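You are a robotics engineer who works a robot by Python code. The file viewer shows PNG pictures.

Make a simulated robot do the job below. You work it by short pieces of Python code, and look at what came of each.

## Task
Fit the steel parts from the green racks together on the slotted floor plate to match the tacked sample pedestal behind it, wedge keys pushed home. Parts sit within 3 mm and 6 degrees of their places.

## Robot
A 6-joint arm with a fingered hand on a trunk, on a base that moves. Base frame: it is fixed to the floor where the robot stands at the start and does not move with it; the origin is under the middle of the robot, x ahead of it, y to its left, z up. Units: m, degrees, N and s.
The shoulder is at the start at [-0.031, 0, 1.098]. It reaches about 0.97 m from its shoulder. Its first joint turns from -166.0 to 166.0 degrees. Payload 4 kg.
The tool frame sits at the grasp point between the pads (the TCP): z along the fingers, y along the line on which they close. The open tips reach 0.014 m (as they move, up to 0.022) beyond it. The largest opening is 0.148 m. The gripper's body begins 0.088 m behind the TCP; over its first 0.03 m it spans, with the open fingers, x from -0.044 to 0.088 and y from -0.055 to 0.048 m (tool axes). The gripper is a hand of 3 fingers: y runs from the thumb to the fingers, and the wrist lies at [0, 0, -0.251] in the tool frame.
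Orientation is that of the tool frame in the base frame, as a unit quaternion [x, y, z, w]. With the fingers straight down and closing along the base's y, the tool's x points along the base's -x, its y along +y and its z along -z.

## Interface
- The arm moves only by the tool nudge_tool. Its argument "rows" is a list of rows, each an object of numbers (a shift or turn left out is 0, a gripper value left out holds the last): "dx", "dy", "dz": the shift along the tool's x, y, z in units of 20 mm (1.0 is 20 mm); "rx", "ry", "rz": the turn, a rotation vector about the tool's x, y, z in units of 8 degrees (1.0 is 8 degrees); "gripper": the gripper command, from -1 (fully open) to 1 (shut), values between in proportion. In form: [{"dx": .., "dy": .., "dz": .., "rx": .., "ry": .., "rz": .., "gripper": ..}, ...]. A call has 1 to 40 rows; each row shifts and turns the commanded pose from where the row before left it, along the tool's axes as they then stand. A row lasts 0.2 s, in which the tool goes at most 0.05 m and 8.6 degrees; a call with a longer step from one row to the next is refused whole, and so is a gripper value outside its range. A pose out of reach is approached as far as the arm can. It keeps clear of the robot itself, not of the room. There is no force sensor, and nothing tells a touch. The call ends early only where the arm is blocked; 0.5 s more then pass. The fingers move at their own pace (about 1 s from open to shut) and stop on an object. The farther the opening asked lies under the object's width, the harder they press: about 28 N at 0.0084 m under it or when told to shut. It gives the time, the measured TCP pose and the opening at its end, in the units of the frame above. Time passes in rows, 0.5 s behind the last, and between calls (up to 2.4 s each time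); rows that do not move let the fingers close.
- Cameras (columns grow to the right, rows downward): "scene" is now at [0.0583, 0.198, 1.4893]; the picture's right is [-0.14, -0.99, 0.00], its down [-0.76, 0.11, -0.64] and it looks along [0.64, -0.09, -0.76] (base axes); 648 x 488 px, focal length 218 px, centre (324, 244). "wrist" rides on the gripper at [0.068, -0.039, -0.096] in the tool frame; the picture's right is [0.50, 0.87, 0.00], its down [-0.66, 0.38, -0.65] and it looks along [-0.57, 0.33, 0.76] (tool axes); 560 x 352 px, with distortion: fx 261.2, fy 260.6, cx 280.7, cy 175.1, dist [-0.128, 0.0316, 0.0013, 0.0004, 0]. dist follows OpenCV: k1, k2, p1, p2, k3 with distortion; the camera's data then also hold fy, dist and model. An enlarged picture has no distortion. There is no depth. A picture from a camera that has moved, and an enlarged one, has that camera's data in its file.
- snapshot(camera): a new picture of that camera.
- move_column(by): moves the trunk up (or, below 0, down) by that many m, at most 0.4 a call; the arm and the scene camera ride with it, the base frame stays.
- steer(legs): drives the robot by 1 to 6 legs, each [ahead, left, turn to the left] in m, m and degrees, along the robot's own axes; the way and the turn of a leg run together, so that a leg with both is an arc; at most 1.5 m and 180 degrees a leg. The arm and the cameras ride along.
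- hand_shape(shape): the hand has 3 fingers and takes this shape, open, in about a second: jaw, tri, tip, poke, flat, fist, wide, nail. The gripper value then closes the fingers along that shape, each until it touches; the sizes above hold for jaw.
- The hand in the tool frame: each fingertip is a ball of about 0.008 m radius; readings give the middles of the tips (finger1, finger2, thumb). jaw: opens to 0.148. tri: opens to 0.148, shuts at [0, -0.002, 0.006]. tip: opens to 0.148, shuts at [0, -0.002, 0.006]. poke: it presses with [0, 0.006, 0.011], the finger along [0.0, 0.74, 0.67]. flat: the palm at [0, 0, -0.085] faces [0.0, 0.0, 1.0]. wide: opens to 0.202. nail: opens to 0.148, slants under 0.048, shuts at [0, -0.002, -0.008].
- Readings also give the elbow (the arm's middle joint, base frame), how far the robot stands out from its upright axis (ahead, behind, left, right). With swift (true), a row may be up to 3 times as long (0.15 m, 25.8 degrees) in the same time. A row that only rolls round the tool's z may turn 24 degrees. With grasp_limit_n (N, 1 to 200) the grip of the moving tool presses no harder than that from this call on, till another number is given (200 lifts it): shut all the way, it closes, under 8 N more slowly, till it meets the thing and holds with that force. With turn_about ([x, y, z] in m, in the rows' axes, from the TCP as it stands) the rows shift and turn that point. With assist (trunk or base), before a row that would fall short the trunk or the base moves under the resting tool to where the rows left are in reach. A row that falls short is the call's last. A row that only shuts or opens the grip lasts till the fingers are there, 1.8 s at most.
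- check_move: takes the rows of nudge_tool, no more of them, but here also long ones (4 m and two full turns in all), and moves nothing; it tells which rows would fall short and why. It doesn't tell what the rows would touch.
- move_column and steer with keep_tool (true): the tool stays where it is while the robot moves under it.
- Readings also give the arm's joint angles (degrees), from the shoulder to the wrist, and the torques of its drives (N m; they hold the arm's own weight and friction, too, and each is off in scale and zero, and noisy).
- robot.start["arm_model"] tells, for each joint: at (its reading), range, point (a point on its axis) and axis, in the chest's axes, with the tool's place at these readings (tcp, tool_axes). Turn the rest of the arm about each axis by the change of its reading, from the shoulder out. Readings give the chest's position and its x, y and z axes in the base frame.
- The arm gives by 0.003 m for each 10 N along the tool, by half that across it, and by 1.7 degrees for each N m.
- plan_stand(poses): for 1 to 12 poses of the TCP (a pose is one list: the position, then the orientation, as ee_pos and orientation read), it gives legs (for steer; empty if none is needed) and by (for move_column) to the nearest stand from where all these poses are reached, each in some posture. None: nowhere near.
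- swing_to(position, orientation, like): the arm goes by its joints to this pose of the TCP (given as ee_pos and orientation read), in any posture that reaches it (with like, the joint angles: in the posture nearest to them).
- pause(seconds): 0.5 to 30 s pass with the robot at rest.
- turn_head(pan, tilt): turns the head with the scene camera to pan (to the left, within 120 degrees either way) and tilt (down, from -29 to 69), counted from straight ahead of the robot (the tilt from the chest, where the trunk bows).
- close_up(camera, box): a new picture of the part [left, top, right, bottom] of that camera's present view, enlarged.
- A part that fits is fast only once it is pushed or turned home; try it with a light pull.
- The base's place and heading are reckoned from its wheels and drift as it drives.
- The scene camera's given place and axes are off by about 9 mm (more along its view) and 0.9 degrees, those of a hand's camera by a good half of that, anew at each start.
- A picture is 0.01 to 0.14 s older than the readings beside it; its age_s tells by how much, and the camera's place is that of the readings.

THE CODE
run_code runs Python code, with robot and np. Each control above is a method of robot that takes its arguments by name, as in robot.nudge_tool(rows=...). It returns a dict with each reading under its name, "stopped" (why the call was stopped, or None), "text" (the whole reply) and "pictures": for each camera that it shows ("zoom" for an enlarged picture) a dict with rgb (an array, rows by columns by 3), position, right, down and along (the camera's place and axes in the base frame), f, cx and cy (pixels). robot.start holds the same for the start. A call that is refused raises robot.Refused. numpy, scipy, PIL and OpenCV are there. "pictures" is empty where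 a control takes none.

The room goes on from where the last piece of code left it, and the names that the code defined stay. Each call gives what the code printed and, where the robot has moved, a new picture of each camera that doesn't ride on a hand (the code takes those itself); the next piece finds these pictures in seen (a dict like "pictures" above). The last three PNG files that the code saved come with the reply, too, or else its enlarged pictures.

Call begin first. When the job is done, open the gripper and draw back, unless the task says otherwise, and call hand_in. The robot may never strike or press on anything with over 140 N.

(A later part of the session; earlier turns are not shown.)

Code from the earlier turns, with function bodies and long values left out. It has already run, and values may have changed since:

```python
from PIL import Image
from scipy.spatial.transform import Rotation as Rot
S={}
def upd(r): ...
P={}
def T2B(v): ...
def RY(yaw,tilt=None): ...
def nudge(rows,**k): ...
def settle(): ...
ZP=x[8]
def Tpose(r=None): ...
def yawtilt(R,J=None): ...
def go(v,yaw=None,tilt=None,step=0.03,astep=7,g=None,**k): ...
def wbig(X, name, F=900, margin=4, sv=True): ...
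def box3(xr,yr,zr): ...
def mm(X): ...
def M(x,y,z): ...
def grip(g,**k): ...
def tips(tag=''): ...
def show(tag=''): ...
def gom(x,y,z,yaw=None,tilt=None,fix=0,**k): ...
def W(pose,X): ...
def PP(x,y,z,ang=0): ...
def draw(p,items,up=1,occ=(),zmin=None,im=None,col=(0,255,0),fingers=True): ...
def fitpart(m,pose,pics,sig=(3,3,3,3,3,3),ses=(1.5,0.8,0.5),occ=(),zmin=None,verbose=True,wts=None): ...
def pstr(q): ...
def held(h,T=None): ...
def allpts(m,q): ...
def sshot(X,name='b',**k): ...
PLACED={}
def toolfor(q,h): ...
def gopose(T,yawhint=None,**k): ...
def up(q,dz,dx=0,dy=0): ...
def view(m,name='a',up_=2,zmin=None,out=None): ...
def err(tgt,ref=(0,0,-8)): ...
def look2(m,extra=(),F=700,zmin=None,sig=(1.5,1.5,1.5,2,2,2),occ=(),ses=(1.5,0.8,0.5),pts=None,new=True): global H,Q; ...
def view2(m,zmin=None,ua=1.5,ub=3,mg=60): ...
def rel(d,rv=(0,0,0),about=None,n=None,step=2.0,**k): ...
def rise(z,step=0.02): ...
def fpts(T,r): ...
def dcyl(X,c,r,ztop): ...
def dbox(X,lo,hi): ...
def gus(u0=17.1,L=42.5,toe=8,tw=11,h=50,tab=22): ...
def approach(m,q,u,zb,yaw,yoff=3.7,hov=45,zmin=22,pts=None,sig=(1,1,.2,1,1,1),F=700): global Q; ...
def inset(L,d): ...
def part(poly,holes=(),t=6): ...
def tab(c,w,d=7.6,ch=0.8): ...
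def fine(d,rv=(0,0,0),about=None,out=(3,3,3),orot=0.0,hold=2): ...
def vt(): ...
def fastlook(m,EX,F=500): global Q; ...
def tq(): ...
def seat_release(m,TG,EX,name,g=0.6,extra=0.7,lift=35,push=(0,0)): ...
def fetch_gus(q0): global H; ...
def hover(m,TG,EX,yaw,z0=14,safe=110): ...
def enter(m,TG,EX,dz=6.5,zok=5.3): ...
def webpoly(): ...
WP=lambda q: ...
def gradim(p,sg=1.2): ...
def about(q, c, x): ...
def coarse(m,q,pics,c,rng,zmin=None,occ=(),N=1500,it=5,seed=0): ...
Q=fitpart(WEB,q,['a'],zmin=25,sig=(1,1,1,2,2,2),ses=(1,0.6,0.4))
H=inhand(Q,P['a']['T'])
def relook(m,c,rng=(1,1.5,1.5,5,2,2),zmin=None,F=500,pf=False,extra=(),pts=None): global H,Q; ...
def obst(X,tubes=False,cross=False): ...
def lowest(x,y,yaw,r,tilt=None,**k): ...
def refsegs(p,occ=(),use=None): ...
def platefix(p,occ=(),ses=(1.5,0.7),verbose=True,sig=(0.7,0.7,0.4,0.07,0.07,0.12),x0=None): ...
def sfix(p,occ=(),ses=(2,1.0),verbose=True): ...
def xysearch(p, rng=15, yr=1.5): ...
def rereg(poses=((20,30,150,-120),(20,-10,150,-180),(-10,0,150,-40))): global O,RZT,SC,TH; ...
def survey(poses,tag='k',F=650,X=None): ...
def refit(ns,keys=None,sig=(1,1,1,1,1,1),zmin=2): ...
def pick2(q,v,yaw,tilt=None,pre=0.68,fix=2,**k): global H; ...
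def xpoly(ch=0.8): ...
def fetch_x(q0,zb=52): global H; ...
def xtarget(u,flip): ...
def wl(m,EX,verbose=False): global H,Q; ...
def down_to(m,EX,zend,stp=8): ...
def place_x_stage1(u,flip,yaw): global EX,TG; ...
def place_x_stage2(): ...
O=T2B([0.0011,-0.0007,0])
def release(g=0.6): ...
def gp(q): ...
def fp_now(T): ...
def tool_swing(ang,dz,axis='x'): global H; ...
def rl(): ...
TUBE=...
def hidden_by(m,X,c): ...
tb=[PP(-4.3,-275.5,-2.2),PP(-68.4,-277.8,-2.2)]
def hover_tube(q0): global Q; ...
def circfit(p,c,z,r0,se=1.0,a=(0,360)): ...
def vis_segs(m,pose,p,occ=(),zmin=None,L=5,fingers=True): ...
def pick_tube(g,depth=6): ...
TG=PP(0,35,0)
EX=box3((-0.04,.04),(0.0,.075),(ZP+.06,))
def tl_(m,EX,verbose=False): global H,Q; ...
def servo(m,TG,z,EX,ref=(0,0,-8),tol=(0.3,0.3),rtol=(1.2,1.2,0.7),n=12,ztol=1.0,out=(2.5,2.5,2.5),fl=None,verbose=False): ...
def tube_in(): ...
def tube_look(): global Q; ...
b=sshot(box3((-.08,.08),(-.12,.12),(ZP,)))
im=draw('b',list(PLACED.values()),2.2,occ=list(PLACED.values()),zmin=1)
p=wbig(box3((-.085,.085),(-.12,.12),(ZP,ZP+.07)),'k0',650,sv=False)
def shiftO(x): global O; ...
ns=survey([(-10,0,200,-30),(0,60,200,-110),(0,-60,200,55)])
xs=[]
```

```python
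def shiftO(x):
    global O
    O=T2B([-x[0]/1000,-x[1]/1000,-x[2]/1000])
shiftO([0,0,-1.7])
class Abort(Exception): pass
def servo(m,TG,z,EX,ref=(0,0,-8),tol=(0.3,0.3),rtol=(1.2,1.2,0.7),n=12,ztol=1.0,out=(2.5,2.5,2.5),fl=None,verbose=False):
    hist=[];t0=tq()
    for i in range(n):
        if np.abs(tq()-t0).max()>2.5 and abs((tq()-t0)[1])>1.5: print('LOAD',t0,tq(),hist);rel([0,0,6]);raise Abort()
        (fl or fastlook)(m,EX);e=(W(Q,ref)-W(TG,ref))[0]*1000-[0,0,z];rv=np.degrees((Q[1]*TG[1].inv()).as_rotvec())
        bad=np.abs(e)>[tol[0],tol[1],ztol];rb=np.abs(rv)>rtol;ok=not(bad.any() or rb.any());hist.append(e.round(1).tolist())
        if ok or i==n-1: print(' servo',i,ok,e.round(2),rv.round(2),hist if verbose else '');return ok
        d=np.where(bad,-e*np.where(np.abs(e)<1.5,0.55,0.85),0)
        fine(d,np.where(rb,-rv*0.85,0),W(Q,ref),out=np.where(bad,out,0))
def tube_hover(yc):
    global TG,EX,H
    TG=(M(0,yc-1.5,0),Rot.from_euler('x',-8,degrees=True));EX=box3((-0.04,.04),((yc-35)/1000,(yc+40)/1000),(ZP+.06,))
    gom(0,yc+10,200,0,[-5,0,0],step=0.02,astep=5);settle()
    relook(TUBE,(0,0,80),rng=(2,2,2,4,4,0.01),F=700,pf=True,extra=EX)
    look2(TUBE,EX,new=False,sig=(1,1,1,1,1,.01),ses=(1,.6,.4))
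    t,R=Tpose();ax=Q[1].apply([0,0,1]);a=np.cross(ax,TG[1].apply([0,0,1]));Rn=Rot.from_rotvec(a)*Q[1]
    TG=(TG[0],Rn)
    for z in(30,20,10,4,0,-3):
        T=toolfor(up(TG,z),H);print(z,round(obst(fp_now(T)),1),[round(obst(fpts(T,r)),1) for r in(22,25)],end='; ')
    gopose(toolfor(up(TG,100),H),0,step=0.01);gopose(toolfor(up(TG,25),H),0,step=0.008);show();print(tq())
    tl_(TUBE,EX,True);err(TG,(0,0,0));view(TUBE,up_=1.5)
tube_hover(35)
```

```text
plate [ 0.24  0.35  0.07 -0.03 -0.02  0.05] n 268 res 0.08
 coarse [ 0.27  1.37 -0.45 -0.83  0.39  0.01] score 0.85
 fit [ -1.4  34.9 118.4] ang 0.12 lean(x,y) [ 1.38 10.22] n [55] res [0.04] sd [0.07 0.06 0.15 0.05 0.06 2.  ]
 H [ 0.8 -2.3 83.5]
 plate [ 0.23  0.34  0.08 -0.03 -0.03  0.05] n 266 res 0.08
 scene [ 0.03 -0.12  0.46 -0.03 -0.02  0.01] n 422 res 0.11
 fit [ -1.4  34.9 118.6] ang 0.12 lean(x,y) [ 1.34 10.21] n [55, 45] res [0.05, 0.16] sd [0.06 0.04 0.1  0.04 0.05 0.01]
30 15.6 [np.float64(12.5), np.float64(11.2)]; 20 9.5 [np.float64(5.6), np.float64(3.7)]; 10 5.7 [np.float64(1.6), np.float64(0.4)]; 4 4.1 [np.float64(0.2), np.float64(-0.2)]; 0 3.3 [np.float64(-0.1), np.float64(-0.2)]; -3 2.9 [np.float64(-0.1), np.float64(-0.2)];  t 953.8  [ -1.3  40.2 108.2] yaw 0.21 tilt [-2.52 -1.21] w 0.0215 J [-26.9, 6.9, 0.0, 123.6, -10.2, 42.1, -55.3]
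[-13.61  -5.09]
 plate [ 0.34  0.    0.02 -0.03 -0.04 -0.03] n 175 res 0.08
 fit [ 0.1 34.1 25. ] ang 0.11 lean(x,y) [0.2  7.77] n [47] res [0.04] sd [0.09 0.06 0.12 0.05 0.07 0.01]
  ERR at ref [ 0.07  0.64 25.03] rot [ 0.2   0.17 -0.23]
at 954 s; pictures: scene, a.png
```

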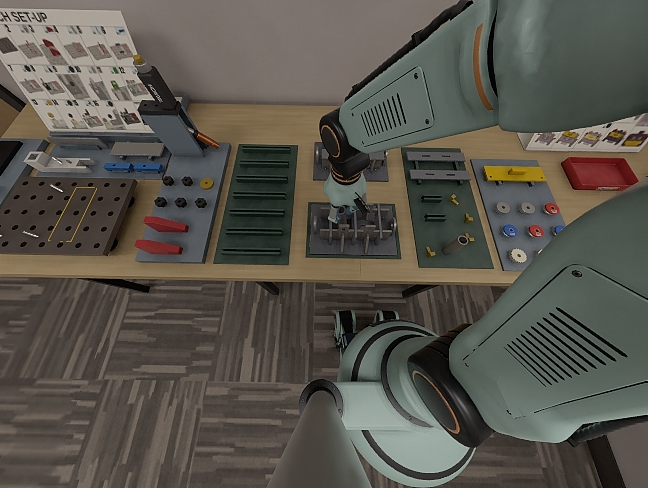

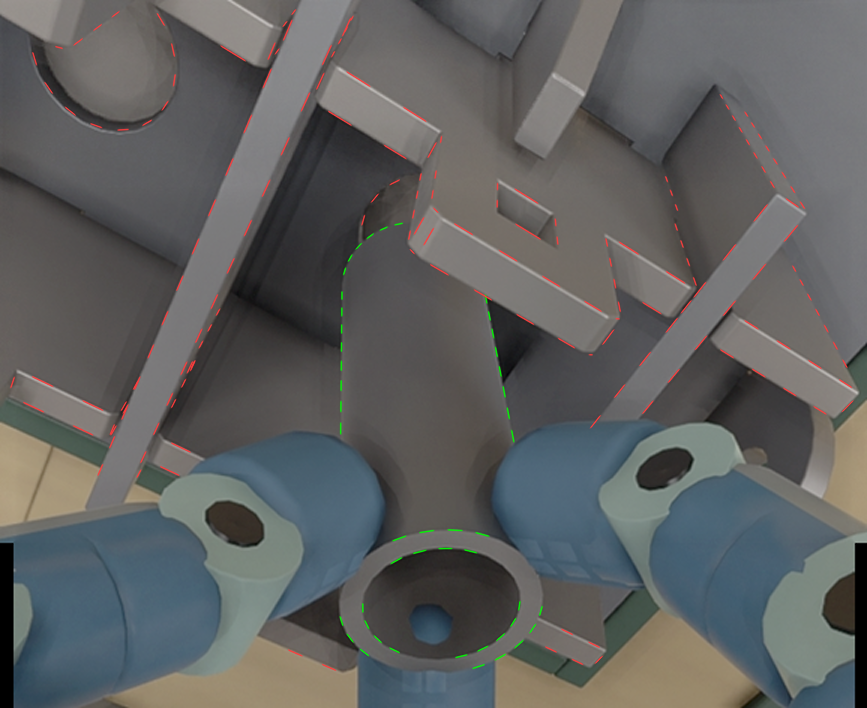

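```python
TG=(TG[0],Rot.from_euler('x',-3,degrees=True)*TG[1])
for z in(20,10,5,0,-2.5):
    T=toolfor(up(TG,z),H);print(z,round(obst(fp_now(T)),1),[round(obst(fpts(T,r)),1) for r in(22,25)],end='; ')
rel([0,-0.6,0],[-3.2,-0.2,0],W(Q,(0,0,0)));tl_(TUBE,EX,True);e,rv=err(TG,(0,0,0));t0=tq()
rel([-e[0],-e[1],-(e[2]-13)],step=2);print(t0,tq())
rel([0,0,-7],step=1.5);print(tq());tips();tl_(TUBE,EX,True);err(TG,(0,0,0));print(obst(fp_now(Tpose())));view(TUBE,up_=1.5)
```

```text
20 10.0 [np.float64(6.3), np.float64(5.0)]; 10 7.5 [np.float64(3.9), np.float64(3.4)]; 5 6.7 [np.float64(3.7), np.float64(3.4)]; 0 6.6 [np.float64(3.7), np.float64(3.4)]; -2.5 6.6 [np.float64(3.7), np.float64(3.4)];  plate [ 0.2   0.03 -0.24 -0.06 -0.04  0.03] n 169 res 0.08
 fit [ 1.1 33.3 25.2] ang 0.31 lean(x,y) [-0.22 11.  ] n [45] res [0.03] sd [0.1  0.06 0.12 0.05 0.08 0.01]
  ERR at ref [ 1.09 -0.16 25.2 ] rot [-0.07 -0.23 -0.03]
[-13.79  -4.96] [-14.3  -5.2]
[-14.56  -4.94]
 tri w 0.0215 [[13.6, 13.0, 4.4], [-17.5, 10.9, 6.1], [-0.3, -12.5, 2.9]]
 plate [ 0.44 -0.07  0.18 -0.06 -0.04 -0.01] n 140 res 0.1
 fit [-0.5 32.8  6. ] ang 0.30 lean(x,y) [-0.17 11.04] n [39] res [0.04] sd [0.14 0.07 0.13 0.05 0.09 0.01]
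  ERR at ref [-0.48 -0.68  5.96] rot [-0.11 -0.18 -0.03]
6.981667660953006
at 958 s; pictures: scene, a.png
```

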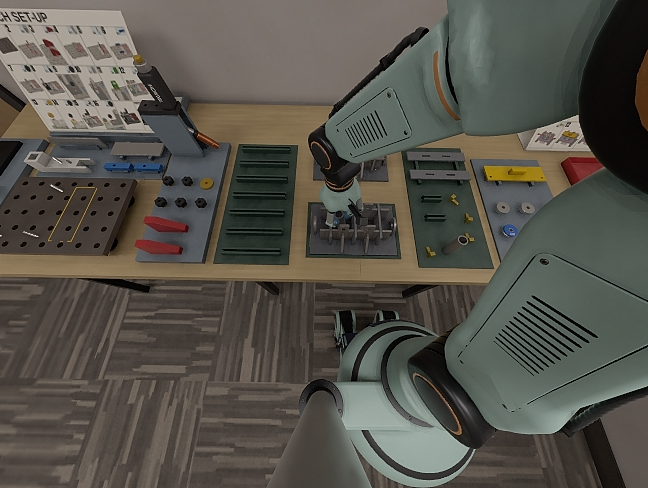

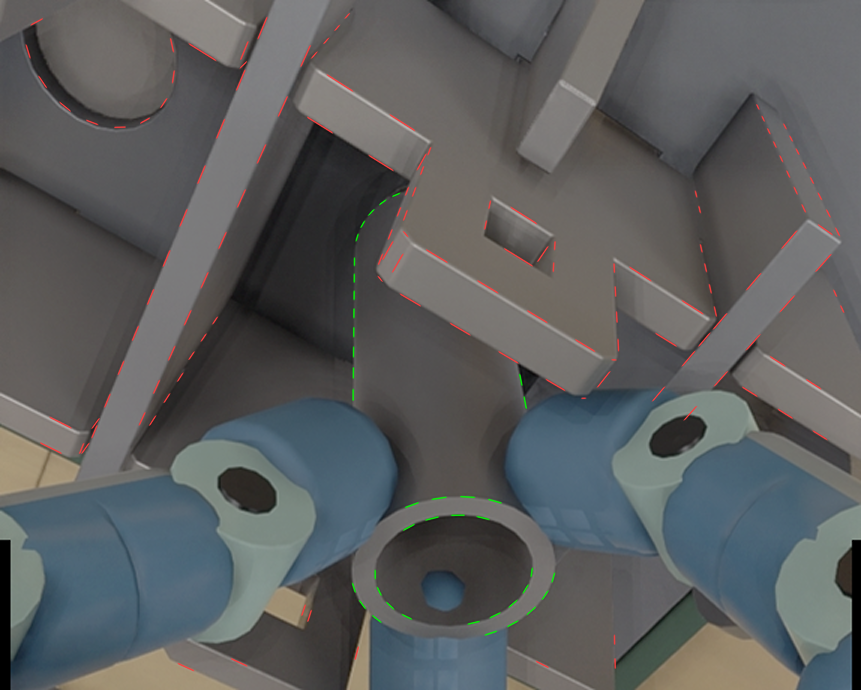

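```python
def tube_dip(yc):
    c=mm(Q[0]);t0=tq()
    rel([-c[0],yc-1.7-c[1],0.9-c[2]],step=1);tl_(TUBE,EX);print('dip',pstr(Q),tq()-t0)
    c=mm(Q[0]);rel([-c[0],yc+0.8-c[1],0],step=0.6);tl_(TUBE,EX);print('slide',pstr(Q),tq()-t0)
    c=mm(Q[0]);rel([0,0,-2.3-c[2]],step=0.6);tube_look();print('down',tq()-t0);tips();show()
tube_dip(35)
```

```text
dip [ 0.7 34.7  0.9] ang 0.35 lean(x,y) [-0.3  10.99] [-0.41  0.13]
slide [ 0.5 35.   0.8] ang 0.39 lean(x,y) [-0.66 11.52] [ 0.19 -0.07]
 plate [ 0.01  0.14  0.08 -0.1  -0.03 -0.01] n 138 res 0.11
 fit [ 0.2 34.7 -1.5] ang 0.37 lean(x,y) [-0.51 11.66] n [37] res [0.04] sd [0.24 0.1  0.17 0.07 0.12 0.01]
down [0.19 0.05]
 tri w 0.0216 [[13.5, 13.1, 6.7], [-17.5, 11.8, 5.9], [-0.1, -11.5, 3.2]]
 t 962.5  [-1.5 45.8 80.9] yaw 0.42 tilt [-5.83 -1.66] w 0.0216 J [-29.4, 11.2, 0.0, 123.6, -16.1, 40.0, -48.0]
at 963 s; pictures: scene, v1.png
```

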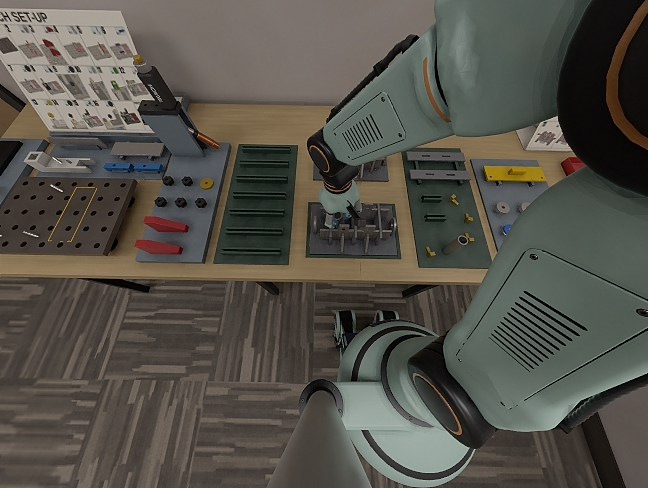

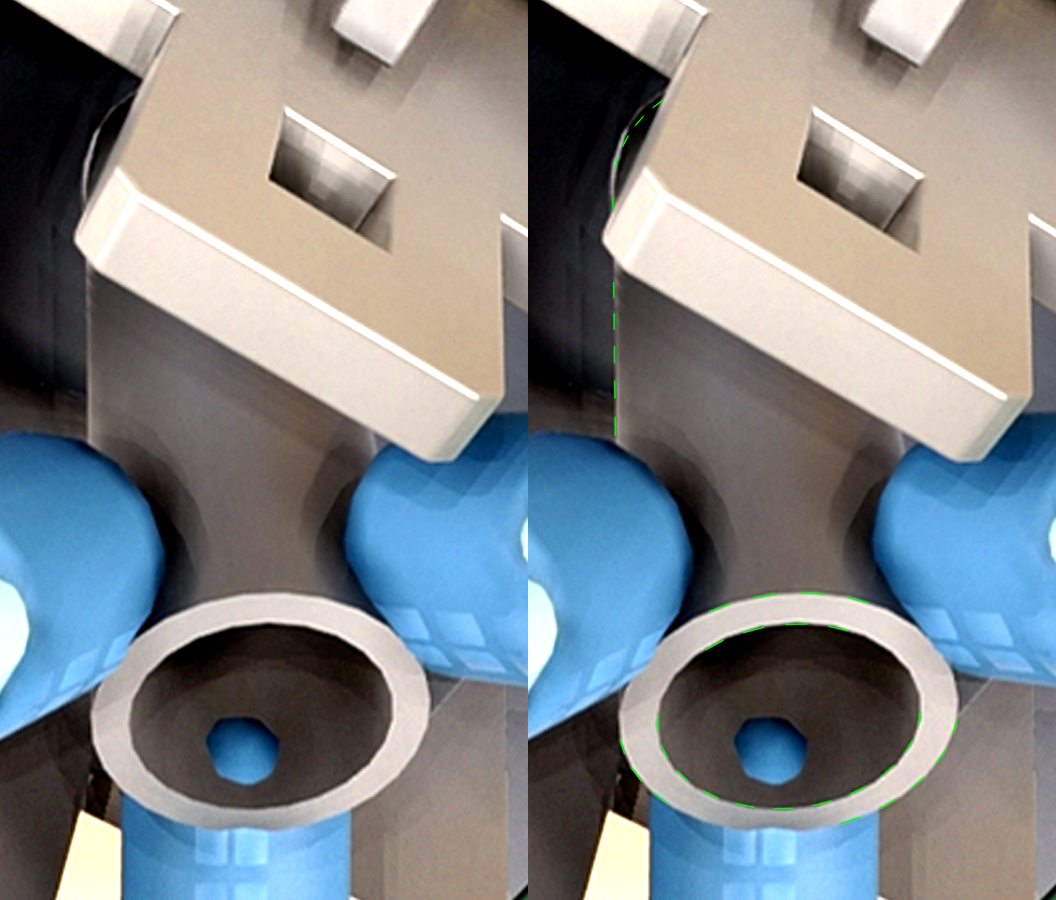

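```python
def tube_release(yc,name):
    global Q
    t0=tq();rel([0,0,-1.0],step=0.5);print(tq()-t0)
    grip(0.53);settle();tips();print(tq()-t0)
    rel([0,-3,9],step=1.5);rel([0,0,40],step=6);settle()
    q=PP(0,yc,-5);p=wbig(np.r_[allpts(TUBE,q),EX],'a',700,sv=False);platefix(p,[(TUBE,q)],sig=(1.2,1.2,1,.07,.07,.12))
    b=sshot(np.r_[allpts(TUBE,q),box3((-.06,.06),(-.06,.06),(ZP,))],margin=2);sfix(b,[(TUBE,q)])
    q=coarse(TUBE,q,[p,b],(0,0,0),(.5,.5,3,8,3,.01),zmin=1,occ=list(PLACED.values()))
    Q=fitpart(TUBE,q,[p,b],sig=(1,1,2,1,1,.01),occ=list(PLACED.values()),zmin=1);view2(TUBE,zmin=0);PLACED[name]=(TUBE,Q)
tube_release(35,'tL')
```

```text
[-0.11 -0.06]
 tri w 0.0342 [[23.2, 12.7, 6.1], [-22.6, 13.5, 6.4], [0.2, -25.2, 5.5]]
[0.42 0.19]
 plate [ 0.24 -0.02 -0.05 -0.06 -0.05  0.04] n 197 res 0.08
 scene [-0.21 -0.14  0.47 -0.01 -0.02 -0.01] n 310 res 0.12
 coarse [ 0.22 -0.2   0.31 -0.08  0.16 -0.01] score 0.92
 fit [ 0.4 34.9 -5.3] ang -0.01 lean(x,y) [0.24 0.02] n [68, 48] res [0.06, 0.07] sd [0.21 0.07 0.14 0.05 0.15 0.01]
at 970 s; pictures: scene, v.png
```

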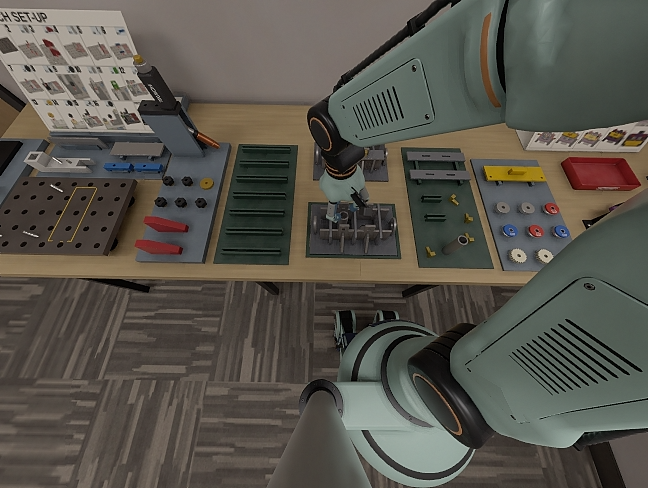

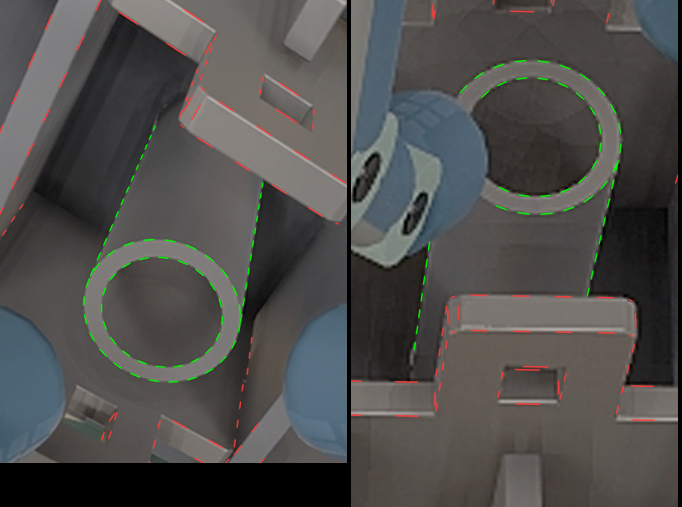

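```python
def obst(X,tubes=False):
    d=[dbox(X,[sx*35-3,-100,0],[sx*35+3,100,60]) for sx in(-1,1)]
    d+=[dbox(X,[sx*35-3,sy*35-13.5,0],[sx*35+3,sy*35+13.5,89.5]) for sx in(-1,1) for sy in(-1,1)]
    d+=[dbox(X,[-55,y-3,0],[55,y+3,59.5]) for y in(-70,0,70)]
    d+=[dcyl(X,(0,y),13.45,80) for k,y in(('tL',35),('tR',-35)) if k in PLACED]
    return np.min(d)-8
rise(160);grip(0.42);g=hover_tube(tb[1]);g=fitpart(TUBE,g,['a'],sig=(2,2,1,.1,.1,.01))
assert np.linalg.norm(g[0]-tb[1][0])<0.003
pick_tube(g);rise(200)
def tube_hover(yc,lean=11):
    global TG,EX,H
    TG=(M(0,yc-1.5,0),Rot.from_euler('x',-lean,degrees=True));EX=box3((-0.04,.04),((yc-35)/1000,(yc+40)/1000),(ZP+.06,))
    gom(0,yc+10,200,0,[-9,0,0],step=0.02,astep=3);settle()
    relook(TUBE,(0,0,80),rng=(2,2,2,4,4,0.01),F=700,pf=True,extra=EX)
    look2(TUBE,EX,new=False,sig=(1,1,1,1,1,.01),ses=(1,.6,.4))
    t,R=Tpose();ax=Q[1].apply([0,0,1]);a=np.cross(ax,TG[1].apply([0,0,1]));TG=(TG[0],Rot.from_rotvec(a)*Q[1])
    for z in(30,20,10,4,0,-3):
        T=toolfor(up(TG,z),H);print(z,round(obst(fp_now(T)),1),[round(obst(fpts(T,r)),1) for r in(22,25)],end='; ')
    gopose(toolfor(up(TG,100),H),0,step=0.01);gopose(toolfor(up(TG,25),H),0,step=0.008);show();print(tq())
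    tl_(TUBE,EX,True);err(TG,(0,0,0));view(TUBE,up_=1.5)
tube_hover(-35,10)
```

```text
t 976.0  [ -68.8 -276.9  112.3] yaw 0.44 tilt [ 0.11 -0.36] w 0.042 J [31.3, -1.2, 0.0, 134.5, 7.7, 39.1, -126.7]
 coarse [-0.35 -0.06  0.    0.   -0.   -0.01] score 0.89
 fit [ -68.5 -277.7   -2.6] ang -0.01 lean(x,y) [-0.02 -0.04] n [84] res [0.03] sd [0.08 0.05 0.15 0.04 0.05 0.01]
 fit [ -68.5 -277.7   -2.7] ang -0.01 lean(x,y) [-0.02 -0.04] n [84] res [0.03] sd [0.08 0.05 0.16 0.04 0.05 0.01]
at grasp t 978.6  [ -67.5 -279.3   83.2] yaw -0.18 tilt [-0.22 -0.11] w 0.042 J [30.9, 3.1, 0.0, 135.7, 8.0, 33.6, -126.4]
 tri w 0.0224 [[15.6, 10.6, 4.6], [-16.4, 9.2, 5.1], [-0.1, -15.0, 4.8]]
 tri w 0.0221 [[15.6, 10.6, 4.6], [-16.4, 9.2, 5.1], [-0.1, -15.0, 4.8]]
 coarse [ 1.1   1.02  1.33 -0.93 -0.23 -0.  ] score 0.88
 fit [ -67.7 -276.9    8.6] ang -0.04 lean(x,y) [-0.17  0.9 ] n [53] res [0.03] sd [0.07 0.05 0.15 0.05 0.06 2.  ]
 H [-0.1  1.9 84.1]
 plate [ 0.59  0.26 -0.2  -0.04  0.02 -0.02] n 254 res 0.08
 coarse [ 0.13  0.57 -0.25  0.38 -0.17  0.  ] score 0.84
 fit [  0.6 -33.2 116.5] ang 0.42 lean(x,y) [-0.13  8.72] n [48] res [0.04] sd [0.08 0.06 0.18 0.05 0.07 2.  ]
 H [-0.4  3.1 84.3]
 plate [ 0.59  0.26 -0.19 -0.04  0.02 -0.02] n 254 res 0.08
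 scene [ 0.07  0.21  0.41 -0.03  0.01  0.01] n 421 res 0.11
 fit [  0.6 -33.2 116.7] ang 0.42 lean(x,y) [-0.16  8.71] n [52, 39] res [0.03, 0.17] sd [0.06 0.04 0.1  0.04 0.05 0.01]
30 15.9 [np.float64(13.6), np.float64(12.4)]; 20 10.2 [np.float64(7.5), np.float64(6.1)]; 10 7.4 [np.float64(5.3), np.float64(4.5)]; 4 6.6 [np.float64(5.1), np.float64(4.5)]; 0 6.6 [np.float64(5.1), np.float64(4.5)]; -3 6.6 [np.float64(5.1), np.float64(4.5)];  t 991.6  [ -2.7 -25.1 108.8] yaw 0.26 tilt [-9.93  0.03] w 0.0209 J [-21.9, 5.8, 0.0, 125.4, -17.5, 45.8, -55.0]
[-13.49  -4.98]
 plate [ 0.44  0.11 -0.22 -0.01  0.08  0.01] n 152 res 0.09
 fit [ -2.1 -36.4  25.1] ang 0.46 lean(x,y) [-0.08 10.04] n [41] res [0.03] sd [0.15 0.07 0.13 0.05 0.1  0.01]
  ERR at ref [-2.08  0.1  25.13] rot [-0.09 -0.07  0.06]
at 992 s; pictures: scene, a.png
```

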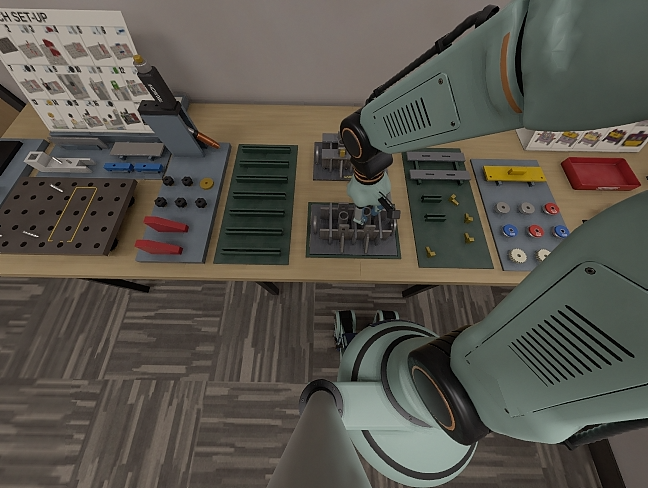

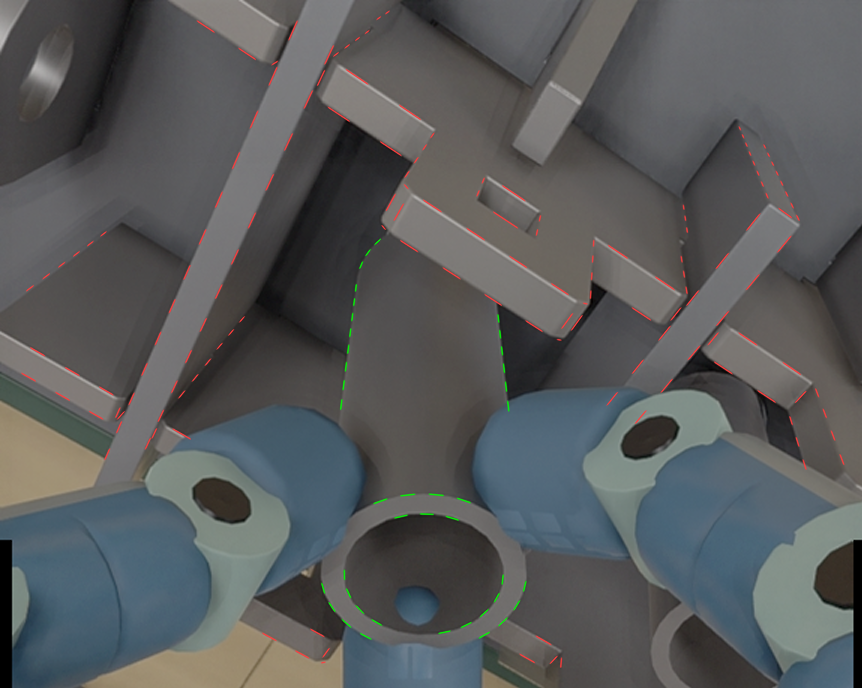

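```python
e,rv=err(TG,(0,0,0));t0=tq()
rel([-e[0],-e[1],-(e[2]-14)],step=2);tl_(TUBE,EX);e,rv=err(TG,(0,0,0))
rel([-e[0],-e[1],-(e[2]-6)],step=1.5);print(tq()-t0)
ok=servo(TUBE,TG,5.5,EX,ref=(0,0,0),tol=(0.5,0.9),rtol=(1.5,1.2,9),fl=tl_,n=8,out=(2,2.5,2.5),ztol=1.5,verbose=True)
if abs((tq()-t0)[1])<1.0: tube_dip(-35)
```

```text
ERR at ref [-2.08  0.1  25.13] rot [-0.09 -0.07  0.06]
  ERR at ref [ 0.51 -0.76 14.3 ] rot [-0.06 -0.1   0.04]
[-0.72  0.15]
 servo 1 True [ 0.34 -0.18  1.34] [ 0.16 -0.15  0.06] [[0.2, 1.9, 1.1], [0.3, -0.2, 1.3]]
dip [  0.9 -36.7   0.1] ang 0.52 lean(x,y) [-0.23  9.7 ] [-0.8   0.25]
slide [ -1.2 -34.6   0.9] ang 0.48 lean(x,y) [-0.2   9.73] [0.05 0.11]
 plate [ 0.3  -0.03 -0.14 -0.05  0.06  0.07] n 127 res 0.1
 fit [ -1.  -34.6  -2.1] ang 0.65 lean(x,y) [-0.54  9.71] n [34] res [0.04] sd [0.61 0.22 0.27 0.1  0.3  0.01]
down [-0.14  0.74]
 tri w 0.0214 [[15.6, 10.6, 4.6], [-16.3, 10.5, 5.2], [0.8, -15.0, 4.3]]
 t 1001.2  [ -1.8 -23.4  81.3] yaw 0.28 tilt [-9.91  0.42] w 0.0214 J [-21.7, 9.4, 0.0, 126.3, -18.6, 41.8, -53.5]
at 1001 s; pictures: scene, v1.png
```

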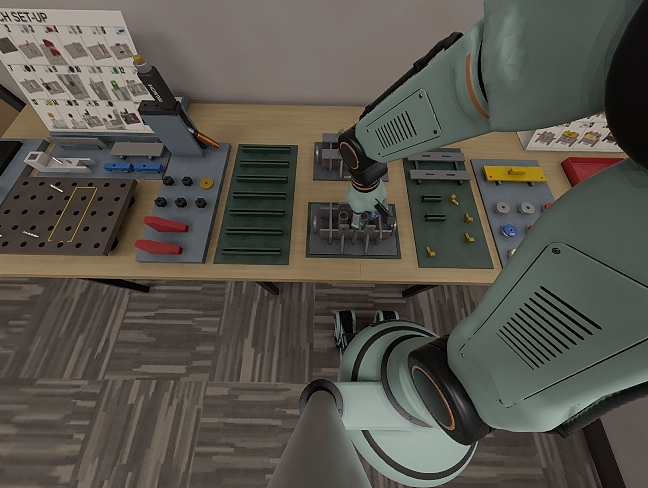

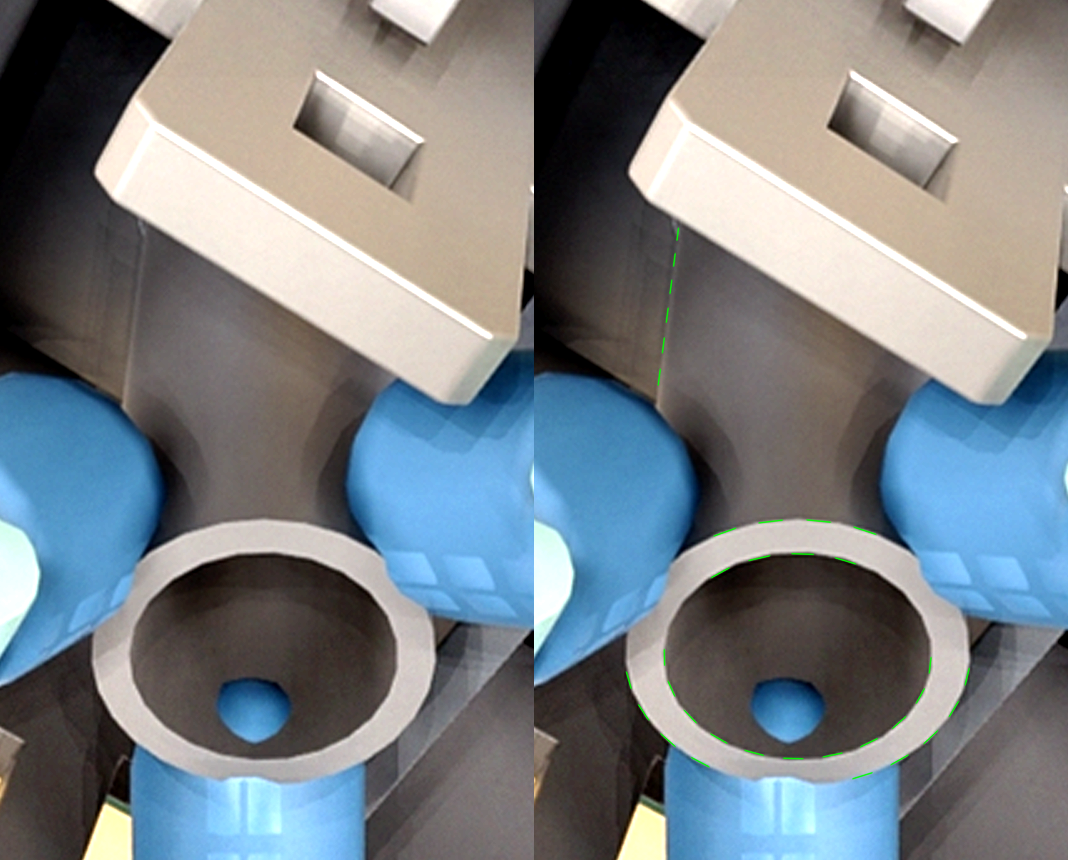

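```python
rel([1.0,0.6,0.5],step=0.6);tube_release(-35,'tR')
```

```text
[0.29 0.02]
 tri w 0.0373 [[22.1, 12.8, 6.1], [-23.0, 12.6, 4.2], [-0.9, -25.5, 5.6]]
[0.43 0.08]
 plate [ 0.33  0.33 -0.22 -0.05  0.11  0.01] n 192 res 0.09
 scene [-0.38 -0.14  0.27  0.01 -0.02 -0.02] n 394 res 0.11
 coarse [-0.49  0.13 -0.58 -0.07  0.22  0.01] score 0.92
 fit [ -0.4 -34.8  -5.3] ang 0.01 lean(x,y) [ 0.08 -0.  ] n [70, 42] res [0.06, 0.07] sd [0.19 0.06 0.13 0.05 0.13 0.01]
at 1009 s; pictures: scene, v.png
```

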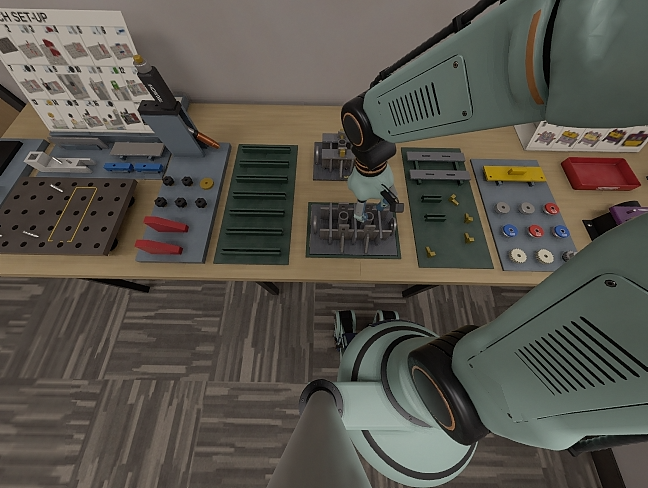

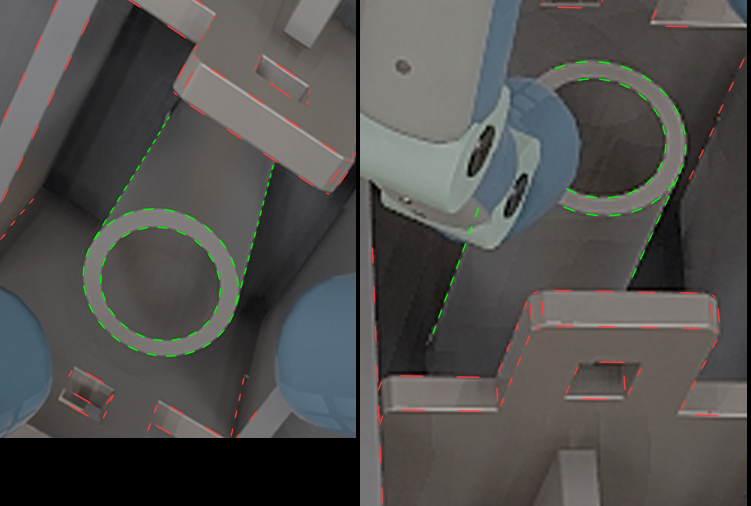

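```python
CAP=part([(-100,-18),(100,-18),(100,18),(-100,18)],[[(c-14.5,-3.5),(c+14.5,-3.5),(c+14.5,3.5),(c-14.5,3.5)] for c in(-35,35)])
def CP_(x,y,z,ang): return (M(x,y,z),Rot.from_euler('z',ang,degrees=True)*Rot.from_euler('x',90,degrees=True))
def pstr(q):
    u=q[1].apply([1,0,0]);z=q[1].apply([0,0,1])
    if abs(z[2])<0.5: z=q[1].apply([0,1,0])
    return '%s ang %.2f lean(x,y) %s'%(mm(q[0]),np.degrees(np.arctan2(u[1],u[0])),np.degrees(z[:2]).round(2))
c1=fitpart(CAP,CP_(200.8,-299.7,15,90),['R1','R2'],sig=(1,1,1,1,1,1));c2=fitpart(CAP,CP_(280.8,-299.7,15,90),['R1','R2'],sig=(1,1,1,1,1,1))
rise(150);gom(120,-200,170,-90);upd(robot.hand_shape(shape='jaw'));grip(-0.02);settle();tips()
def cap_grasp(q,dz=-0.5): return q[0]+[0,0,dz/1000]+RY(-90).apply([0,0.0083,-0.006])
def hover_cap(q0):
    global Q
    v=cap_grasp(q0);go(v+[0,0,0.1],-90);gom(*(mm(v)+[0,0,35]),-90,step=0.015,fix=1);settle();show()
    wbig(allpts(CAP,q0),'a',450,sv=False)
    q=coarse(CAP,q0,['a'],(0,0,0),(2.5,0.3,2.5,.1,.5,.1),N=800,it=3)
    Q=fitpart(CAP,q,['a'],sig=(2,.4,2,.2,1,.2));view(CAP,up_=1.3);return Q
g=hover_cap(c1)
```

```text
fit [ 200.5 -299.8   15. ] ang 89.96 lean(x,y) [ 0.43 -0.17] n [94, 141] res [0.09, 0.08] sd [0.05 0.04 0.01 0.19 0.02 0.04]
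 fit [ 280.5 -299.9   15.1] ang 90.06 lean(x,y) [-0.98 -0.3 ] n [177, 126] res [0.05, 0.13] sd [0.06 0.04 0.02 0.11 0.02 0.05]
 jaw w 0.0753 [[39.5, 23.2, 6.0], [-39.9, 23.0, 6.3], [-0.6, -46.2, 5.3]]
 t 1021.1  [ 207.5 -300.1   56.2] yaw -89.84 tilt [-0.02  0.2 ] w 0.0753 J [18.8, 36.5, 0.0, 80.9, 3.4, 54.4, -20.1]
 coarse [-0.47 -0.27 -0.89 -0.02 -0.05 -0.05] score 0.84
 fit [ 199.5 -300.    15.1] ang 89.89 lean(x,y) [ 0.12 -0.22] n [153] res [0.14] sd [0.13 0.15 0.04 0.18 0.03 0.08]
at 1021 s; pictures: scene, a.png
```

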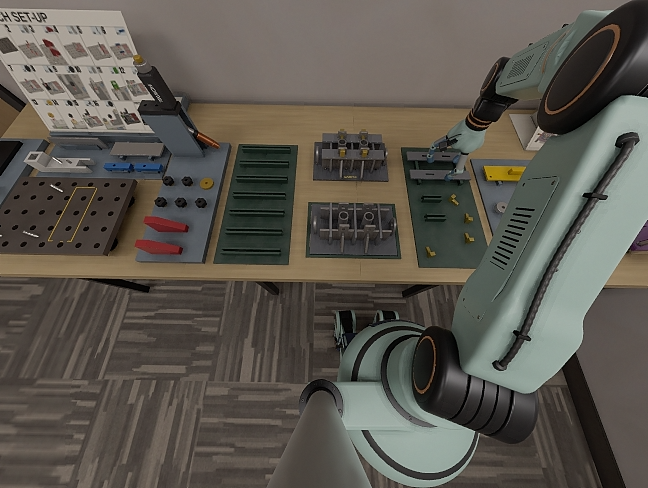

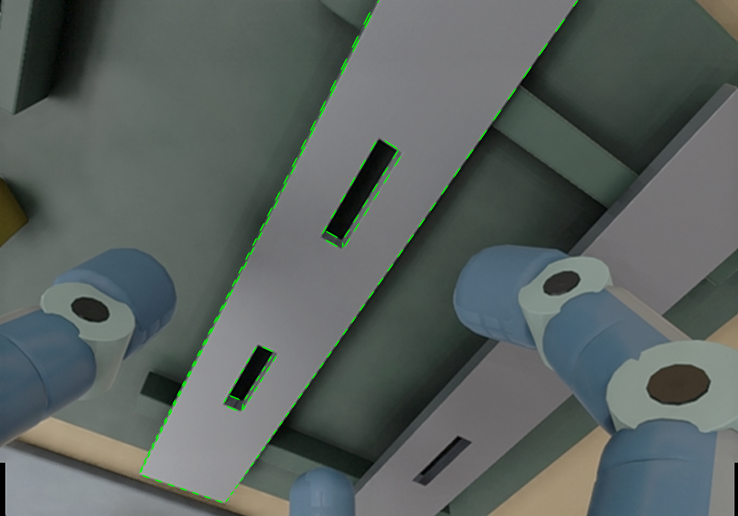

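```python
def pick_cap(g):
    v=cap_grasp(g,-1.5);pick2(g,v,-90,pre=0.2)
    t0=tq();rel([0,0,6],step=1.5);tips();print(t0,tq());relook(CAP,(0,0,0),rng=(2,3,3,8,2,2),F=450);view(CAP,up_=1.3);show()
pick_cap(g)
```

```text
at grasp t 1024.2  [ 207.6 -299.7   19.8] yaw -90.21 tilt [-0.    0.17] w 0.0753 J [18.6, 39.6, 0.0, 81.7, 3.6, 50.5, -19.8]
 jaw w 0.0432 [[19.2, 14.8, 3.1], [-16.2, 13.9, 3.3], [-0.6, -31.6, 6.0]]
 jaw w 0.039 [[8.0, 13.2, -1.2], [-4.4, 12.7, -1.3], [-0.6, -31.6, 6.0]]
[-23.15  -5.6 ] [-24.57  -6.21]
 coarse [ 0.08  0.6  -2.09 -6.96  1.26 -0.93] score 0.85
 fit [ 196.6 -299.9   23.8] ang 91.60 lean(x,y) [-6.78  0.43] n [108] res [0.06] sd [0.13 0.12 0.02 0.4  0.02 0.06]
 H [  0.6 -10.2   2.3]
 t 1028.2  [ 206.8 -300.5   26.1] yaw -89.74 tilt [-0.02  0.32] w 0.039 J [18.7, 39.0, 0.0, 81.7, 3.5, 51.2, -20.3]
at 1028 s; pictures: scene, a.png
```

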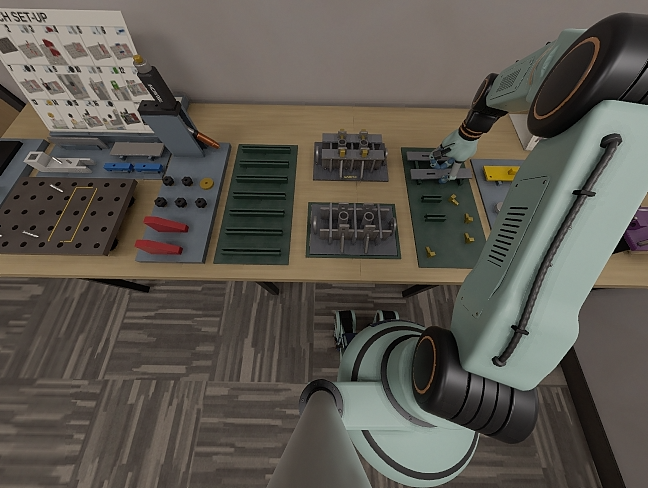

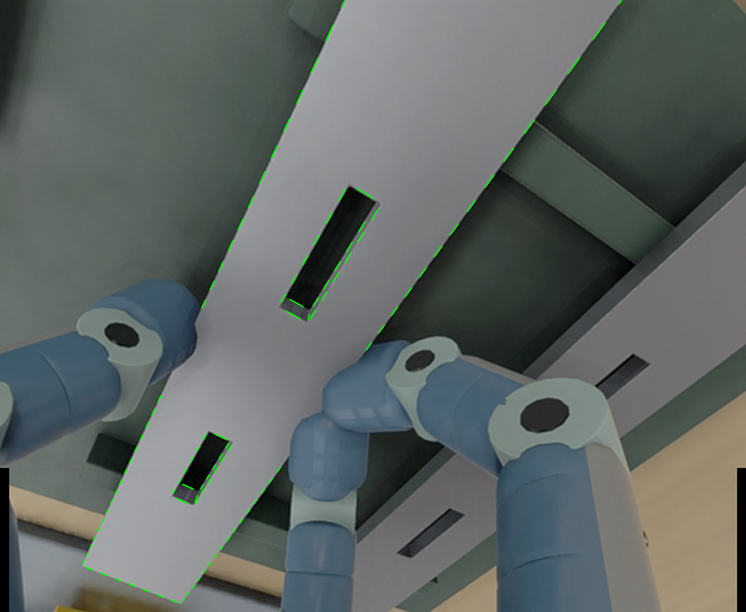

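```python
def capstate():
    f=np.array(S['r']['fingertips']);L=H[1].inv().apply(f-H[0])*1000;print(' tips in cap (u,up,w)',L.round(1).tolist())
capstate()
for i in range(2):
    upd(robot.pause(seconds=15));nudge([{'dy':0.1},{'dy':-0.1},{}]);tips();relook(CAP,(0,0,0),rng=(1,2,2,4,2,2),F=450);capstate()
view(CAP,up_=1.3)
```

```text
tips in cap (u,up,w) [[6.8, 0.6, 23.8], [-5.6, 0.7, 23.0], [-0.7, -1.1, -21.8]]
 jaw w 0.038 [[7.5, 10.8, -0.6], [-4.3, 11.0, -0.8], [0.2, -33.8, 7.1]]
 coarse [-1.03 -1.09 -1.5  -2.18 -0.57  0.9 ] score 0.86
 fit [ 196.1 -298.1   23. ] ang 91.23 lean(x,y) [-8.11 -0.72] n [110] res [0.06] sd [0.12 0.11 0.02 0.41 0.02 0.06]
 H [  0.5 -11.7   2.6]
 tips in cap (u,up,w) [[6.7, -0.2, 22.9], [-5.1, 0.1, 22.9], [0.1, -1.2, -22.5]]
 jaw w 0.038 [[7.5, 10.8, -0.6], [-3.6, 11.6, -0.4], [0.2, -33.8, 7.1]]
 coarse [-0.94 -1.17  0.19 -0.95 -0.02 -0.65] score 0.85
 fit [ 196.2 -298.1   22.9] ang 91.21 lean(x,y) [-7.7  -0.28] n [109] res [0.06] sd [0.13 0.11 0.02 0.41 0.02 0.06]
 H [  0.5 -11.6   2.7]
 tips in cap (u,up,w) [[6.7, 0.1, 22.8], [-4.5, -0.1, 23.4], [0.1, -1.2, -22.6]]
at 1060 s; pictures: scene, a.png
```

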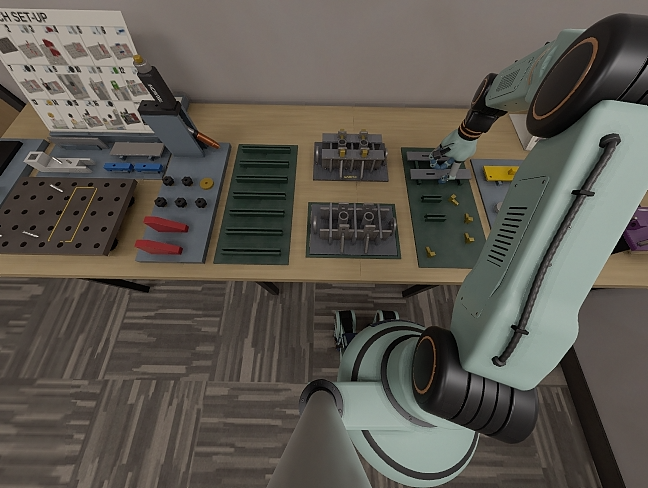

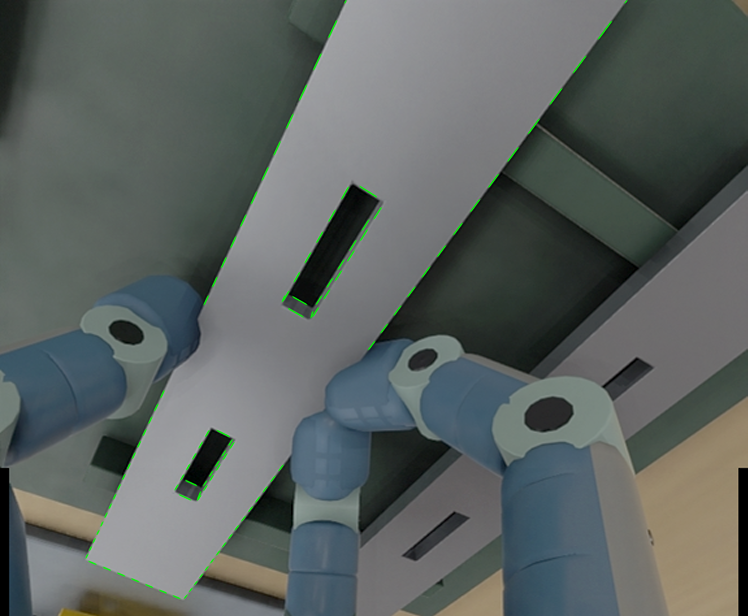

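```python
def captarget(k,ang0):
    q=PLACED[k][1];c=mm(W(q,(0,0,88))[0]);u=q[1].apply([1,0,0]);a=np.degrees(np.arctan2(u[1],u[0]))
    return CP_(c[0],c[1],63,a+ang0)
rel([0,0,25],step=3);rel([0,0,30],[0,7.7,0],Q[0],n=10);rise(150,step=0.01)
TG=captarget('webF',0);print(pstr(TG));EX=box3((-0.04,.05),(-0.075,.075),(ZP+.06,));USE=['web','x','t']
T=toolfor(up(TG,75),H);y,tl=yawtilt(T[1]);v=mm(T[0])
gom(60,-200,150,y,tl,step=0.012);gom(v[0],v[1],150,y,tl,step=0.012)
gopose(toolfor(up(TG,42),H),-90,step=0.008);settle();show();tips()
def rlc():
    relook(CAP,(0,0,0),rng=(1.5,2,2,4,2,2),F=450,pf=True,extra=EX);look2(CAP,EX,new=False,sig=(1,1,1,1,1,1),ses=(1,.6,.4));capstate();return err(TG,(0,0,0))
rlc();view2(CAP,ua=1.1,ub=1.8)
```

```text
[34.7 -0.2 63. ] ang 89.84 lean(x,y) [-0.  0.]
 t 1076.6  [ 46.8  -0.6 106.6] yaw -91.32 tilt [-0.1   7.91] w 0.0381 J [-15.4, 14.5, 0.0, 111.4, -0.3, 53.2, 17.6]
 jaw w 0.0381 [[7.5, 10.8, -0.6], [-3.6, 11.6, -0.4], [0.2, -33.8, 7.1]]
 plate [ 0.55 -0.01  0.61 -0.01  0.05 -0.02] n 165 res 0.09
 coarse [ 0.03  0.18 -0.23  0.34  0.03  0.69] score 0.81
 fit [ 35.3  -0.  105.7] ang 89.67 lean(x,y) [-0.48 -0.42] n [108] res [0.04] sd [0.13 0.11 0.02 0.39 0.02 0.06]
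 H [  0.3 -11.7   3.2]
 plate [ 0.55 -0.01  0.62 -0.01  0.04 -0.03] n 163 res 0.09
 scene [-0.17  0.04  0.17  0.   -0.01 -0.  ] n 504 res 0.09
 fit [ 35.3  -0.4 104.9] ang 89.62 lean(x,y) [-0.91 -0.24] n [109, 153] res [0.12, 0.09] sd [0.05 0.05 0.02 0.13 0.02 0.04]
 tips in cap (u,up,w) [[7.2, 0.9, 22.9], [-4.0, 0.7, 23.5], [0.6, 0.3, -22.4]]
  ERR at ref [ 0.64 -0.2  41.9 ] rot [ 0.24 -0.91 -0.22]
at 1077 s; pictures: scene, v.png
```

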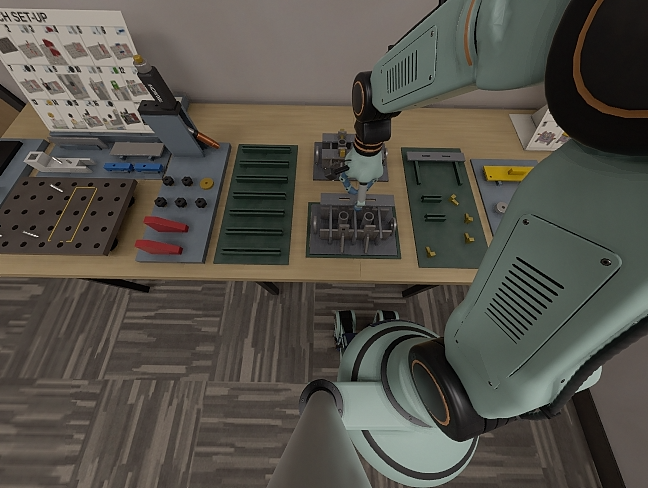

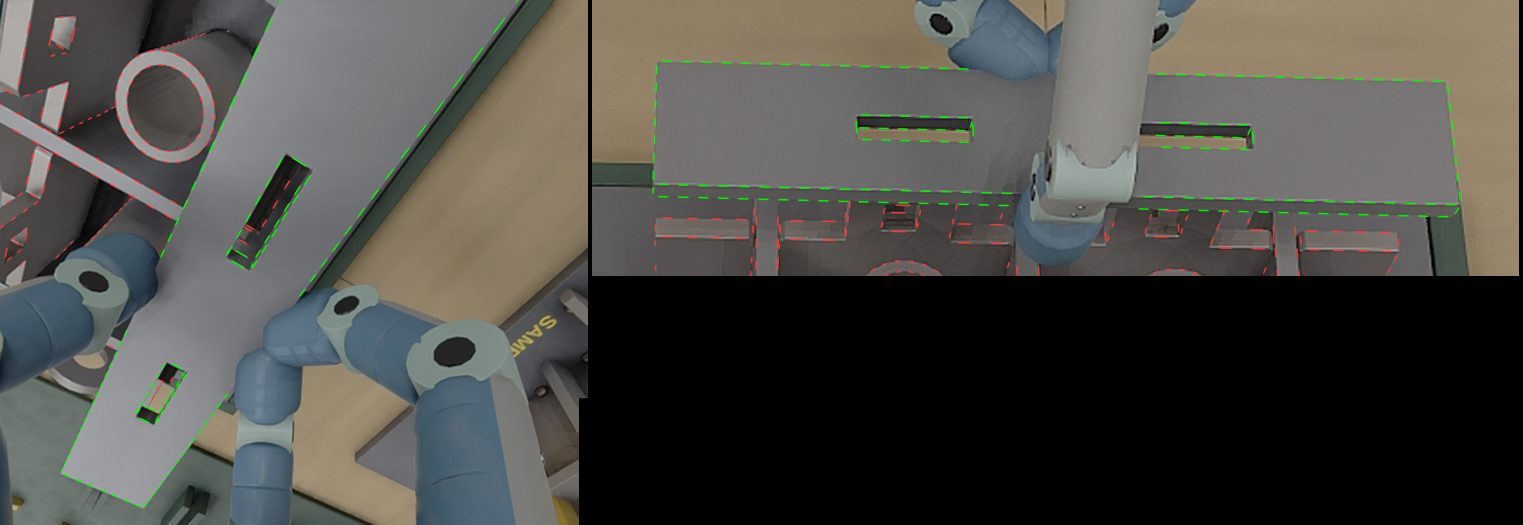

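```python
import inspect
print(tq())
rel([0,0,-8],step=2);print(tq())
servo(CAP,TG,32.5,EX,ref=(0,0,0),fl=wl,tol=(0.3,0.5),rtol=(0.8,1.2,0.3),verbose=True)
rlc();print(tq());view2(CAP)
```

```text
[-17.28  -5.78]
[-17.88  -5.59]
 servo 3 True [0.14 0.24 0.18] [-0.2  -0.27  0.01] [[1.1, 0.5, 2.4], [1.2, 0.7, 0.5], [0.3, 0.6, 0.3], [0.1, 0.2, 0.2]]
 plate [ 0.44  0.44  0.93 -0.04  0.04 -0.06] n 168 res 0.1
 coarse [-0.53 -0.23  0.09 -1.3   0.02  0.05] score 0.83
 fit [34.8  0.  95.6] ang 89.84 lean(x,y) [-0.3   0.23] n [108] res [0.04] sd [0.13 0.11 0.02 0.4  0.02 0.06]
 H [  0.6 -11.7   3.2]
 plate [ 0.44  0.44  0.93 -0.04  0.04 -0.06] n 168 res 0.1
 scene [-0.38 -0.07  0.17  0.02 -0.02 -0.03] n 473 res 0.09
 fit [34.8 -0.3 95.1] ang 89.83 lean(x,y) [-0.87  0.38] n [108, 153] res [0.08, 0.1] sd [0.05 0.04 0.02 0.13 0.02 0.04]
 tips in cap (u,up,w) [[6.8, 0.9, 23.0], [-4.4, 0.5, 23.5], [0.4, 0.1, -22.4]]
  ERR at ref [ 0.15 -0.11 32.06] rot [-0.38 -0.87 -0.  ]
[-16.74  -5.89]
at 1081 s; pictures: scene
```

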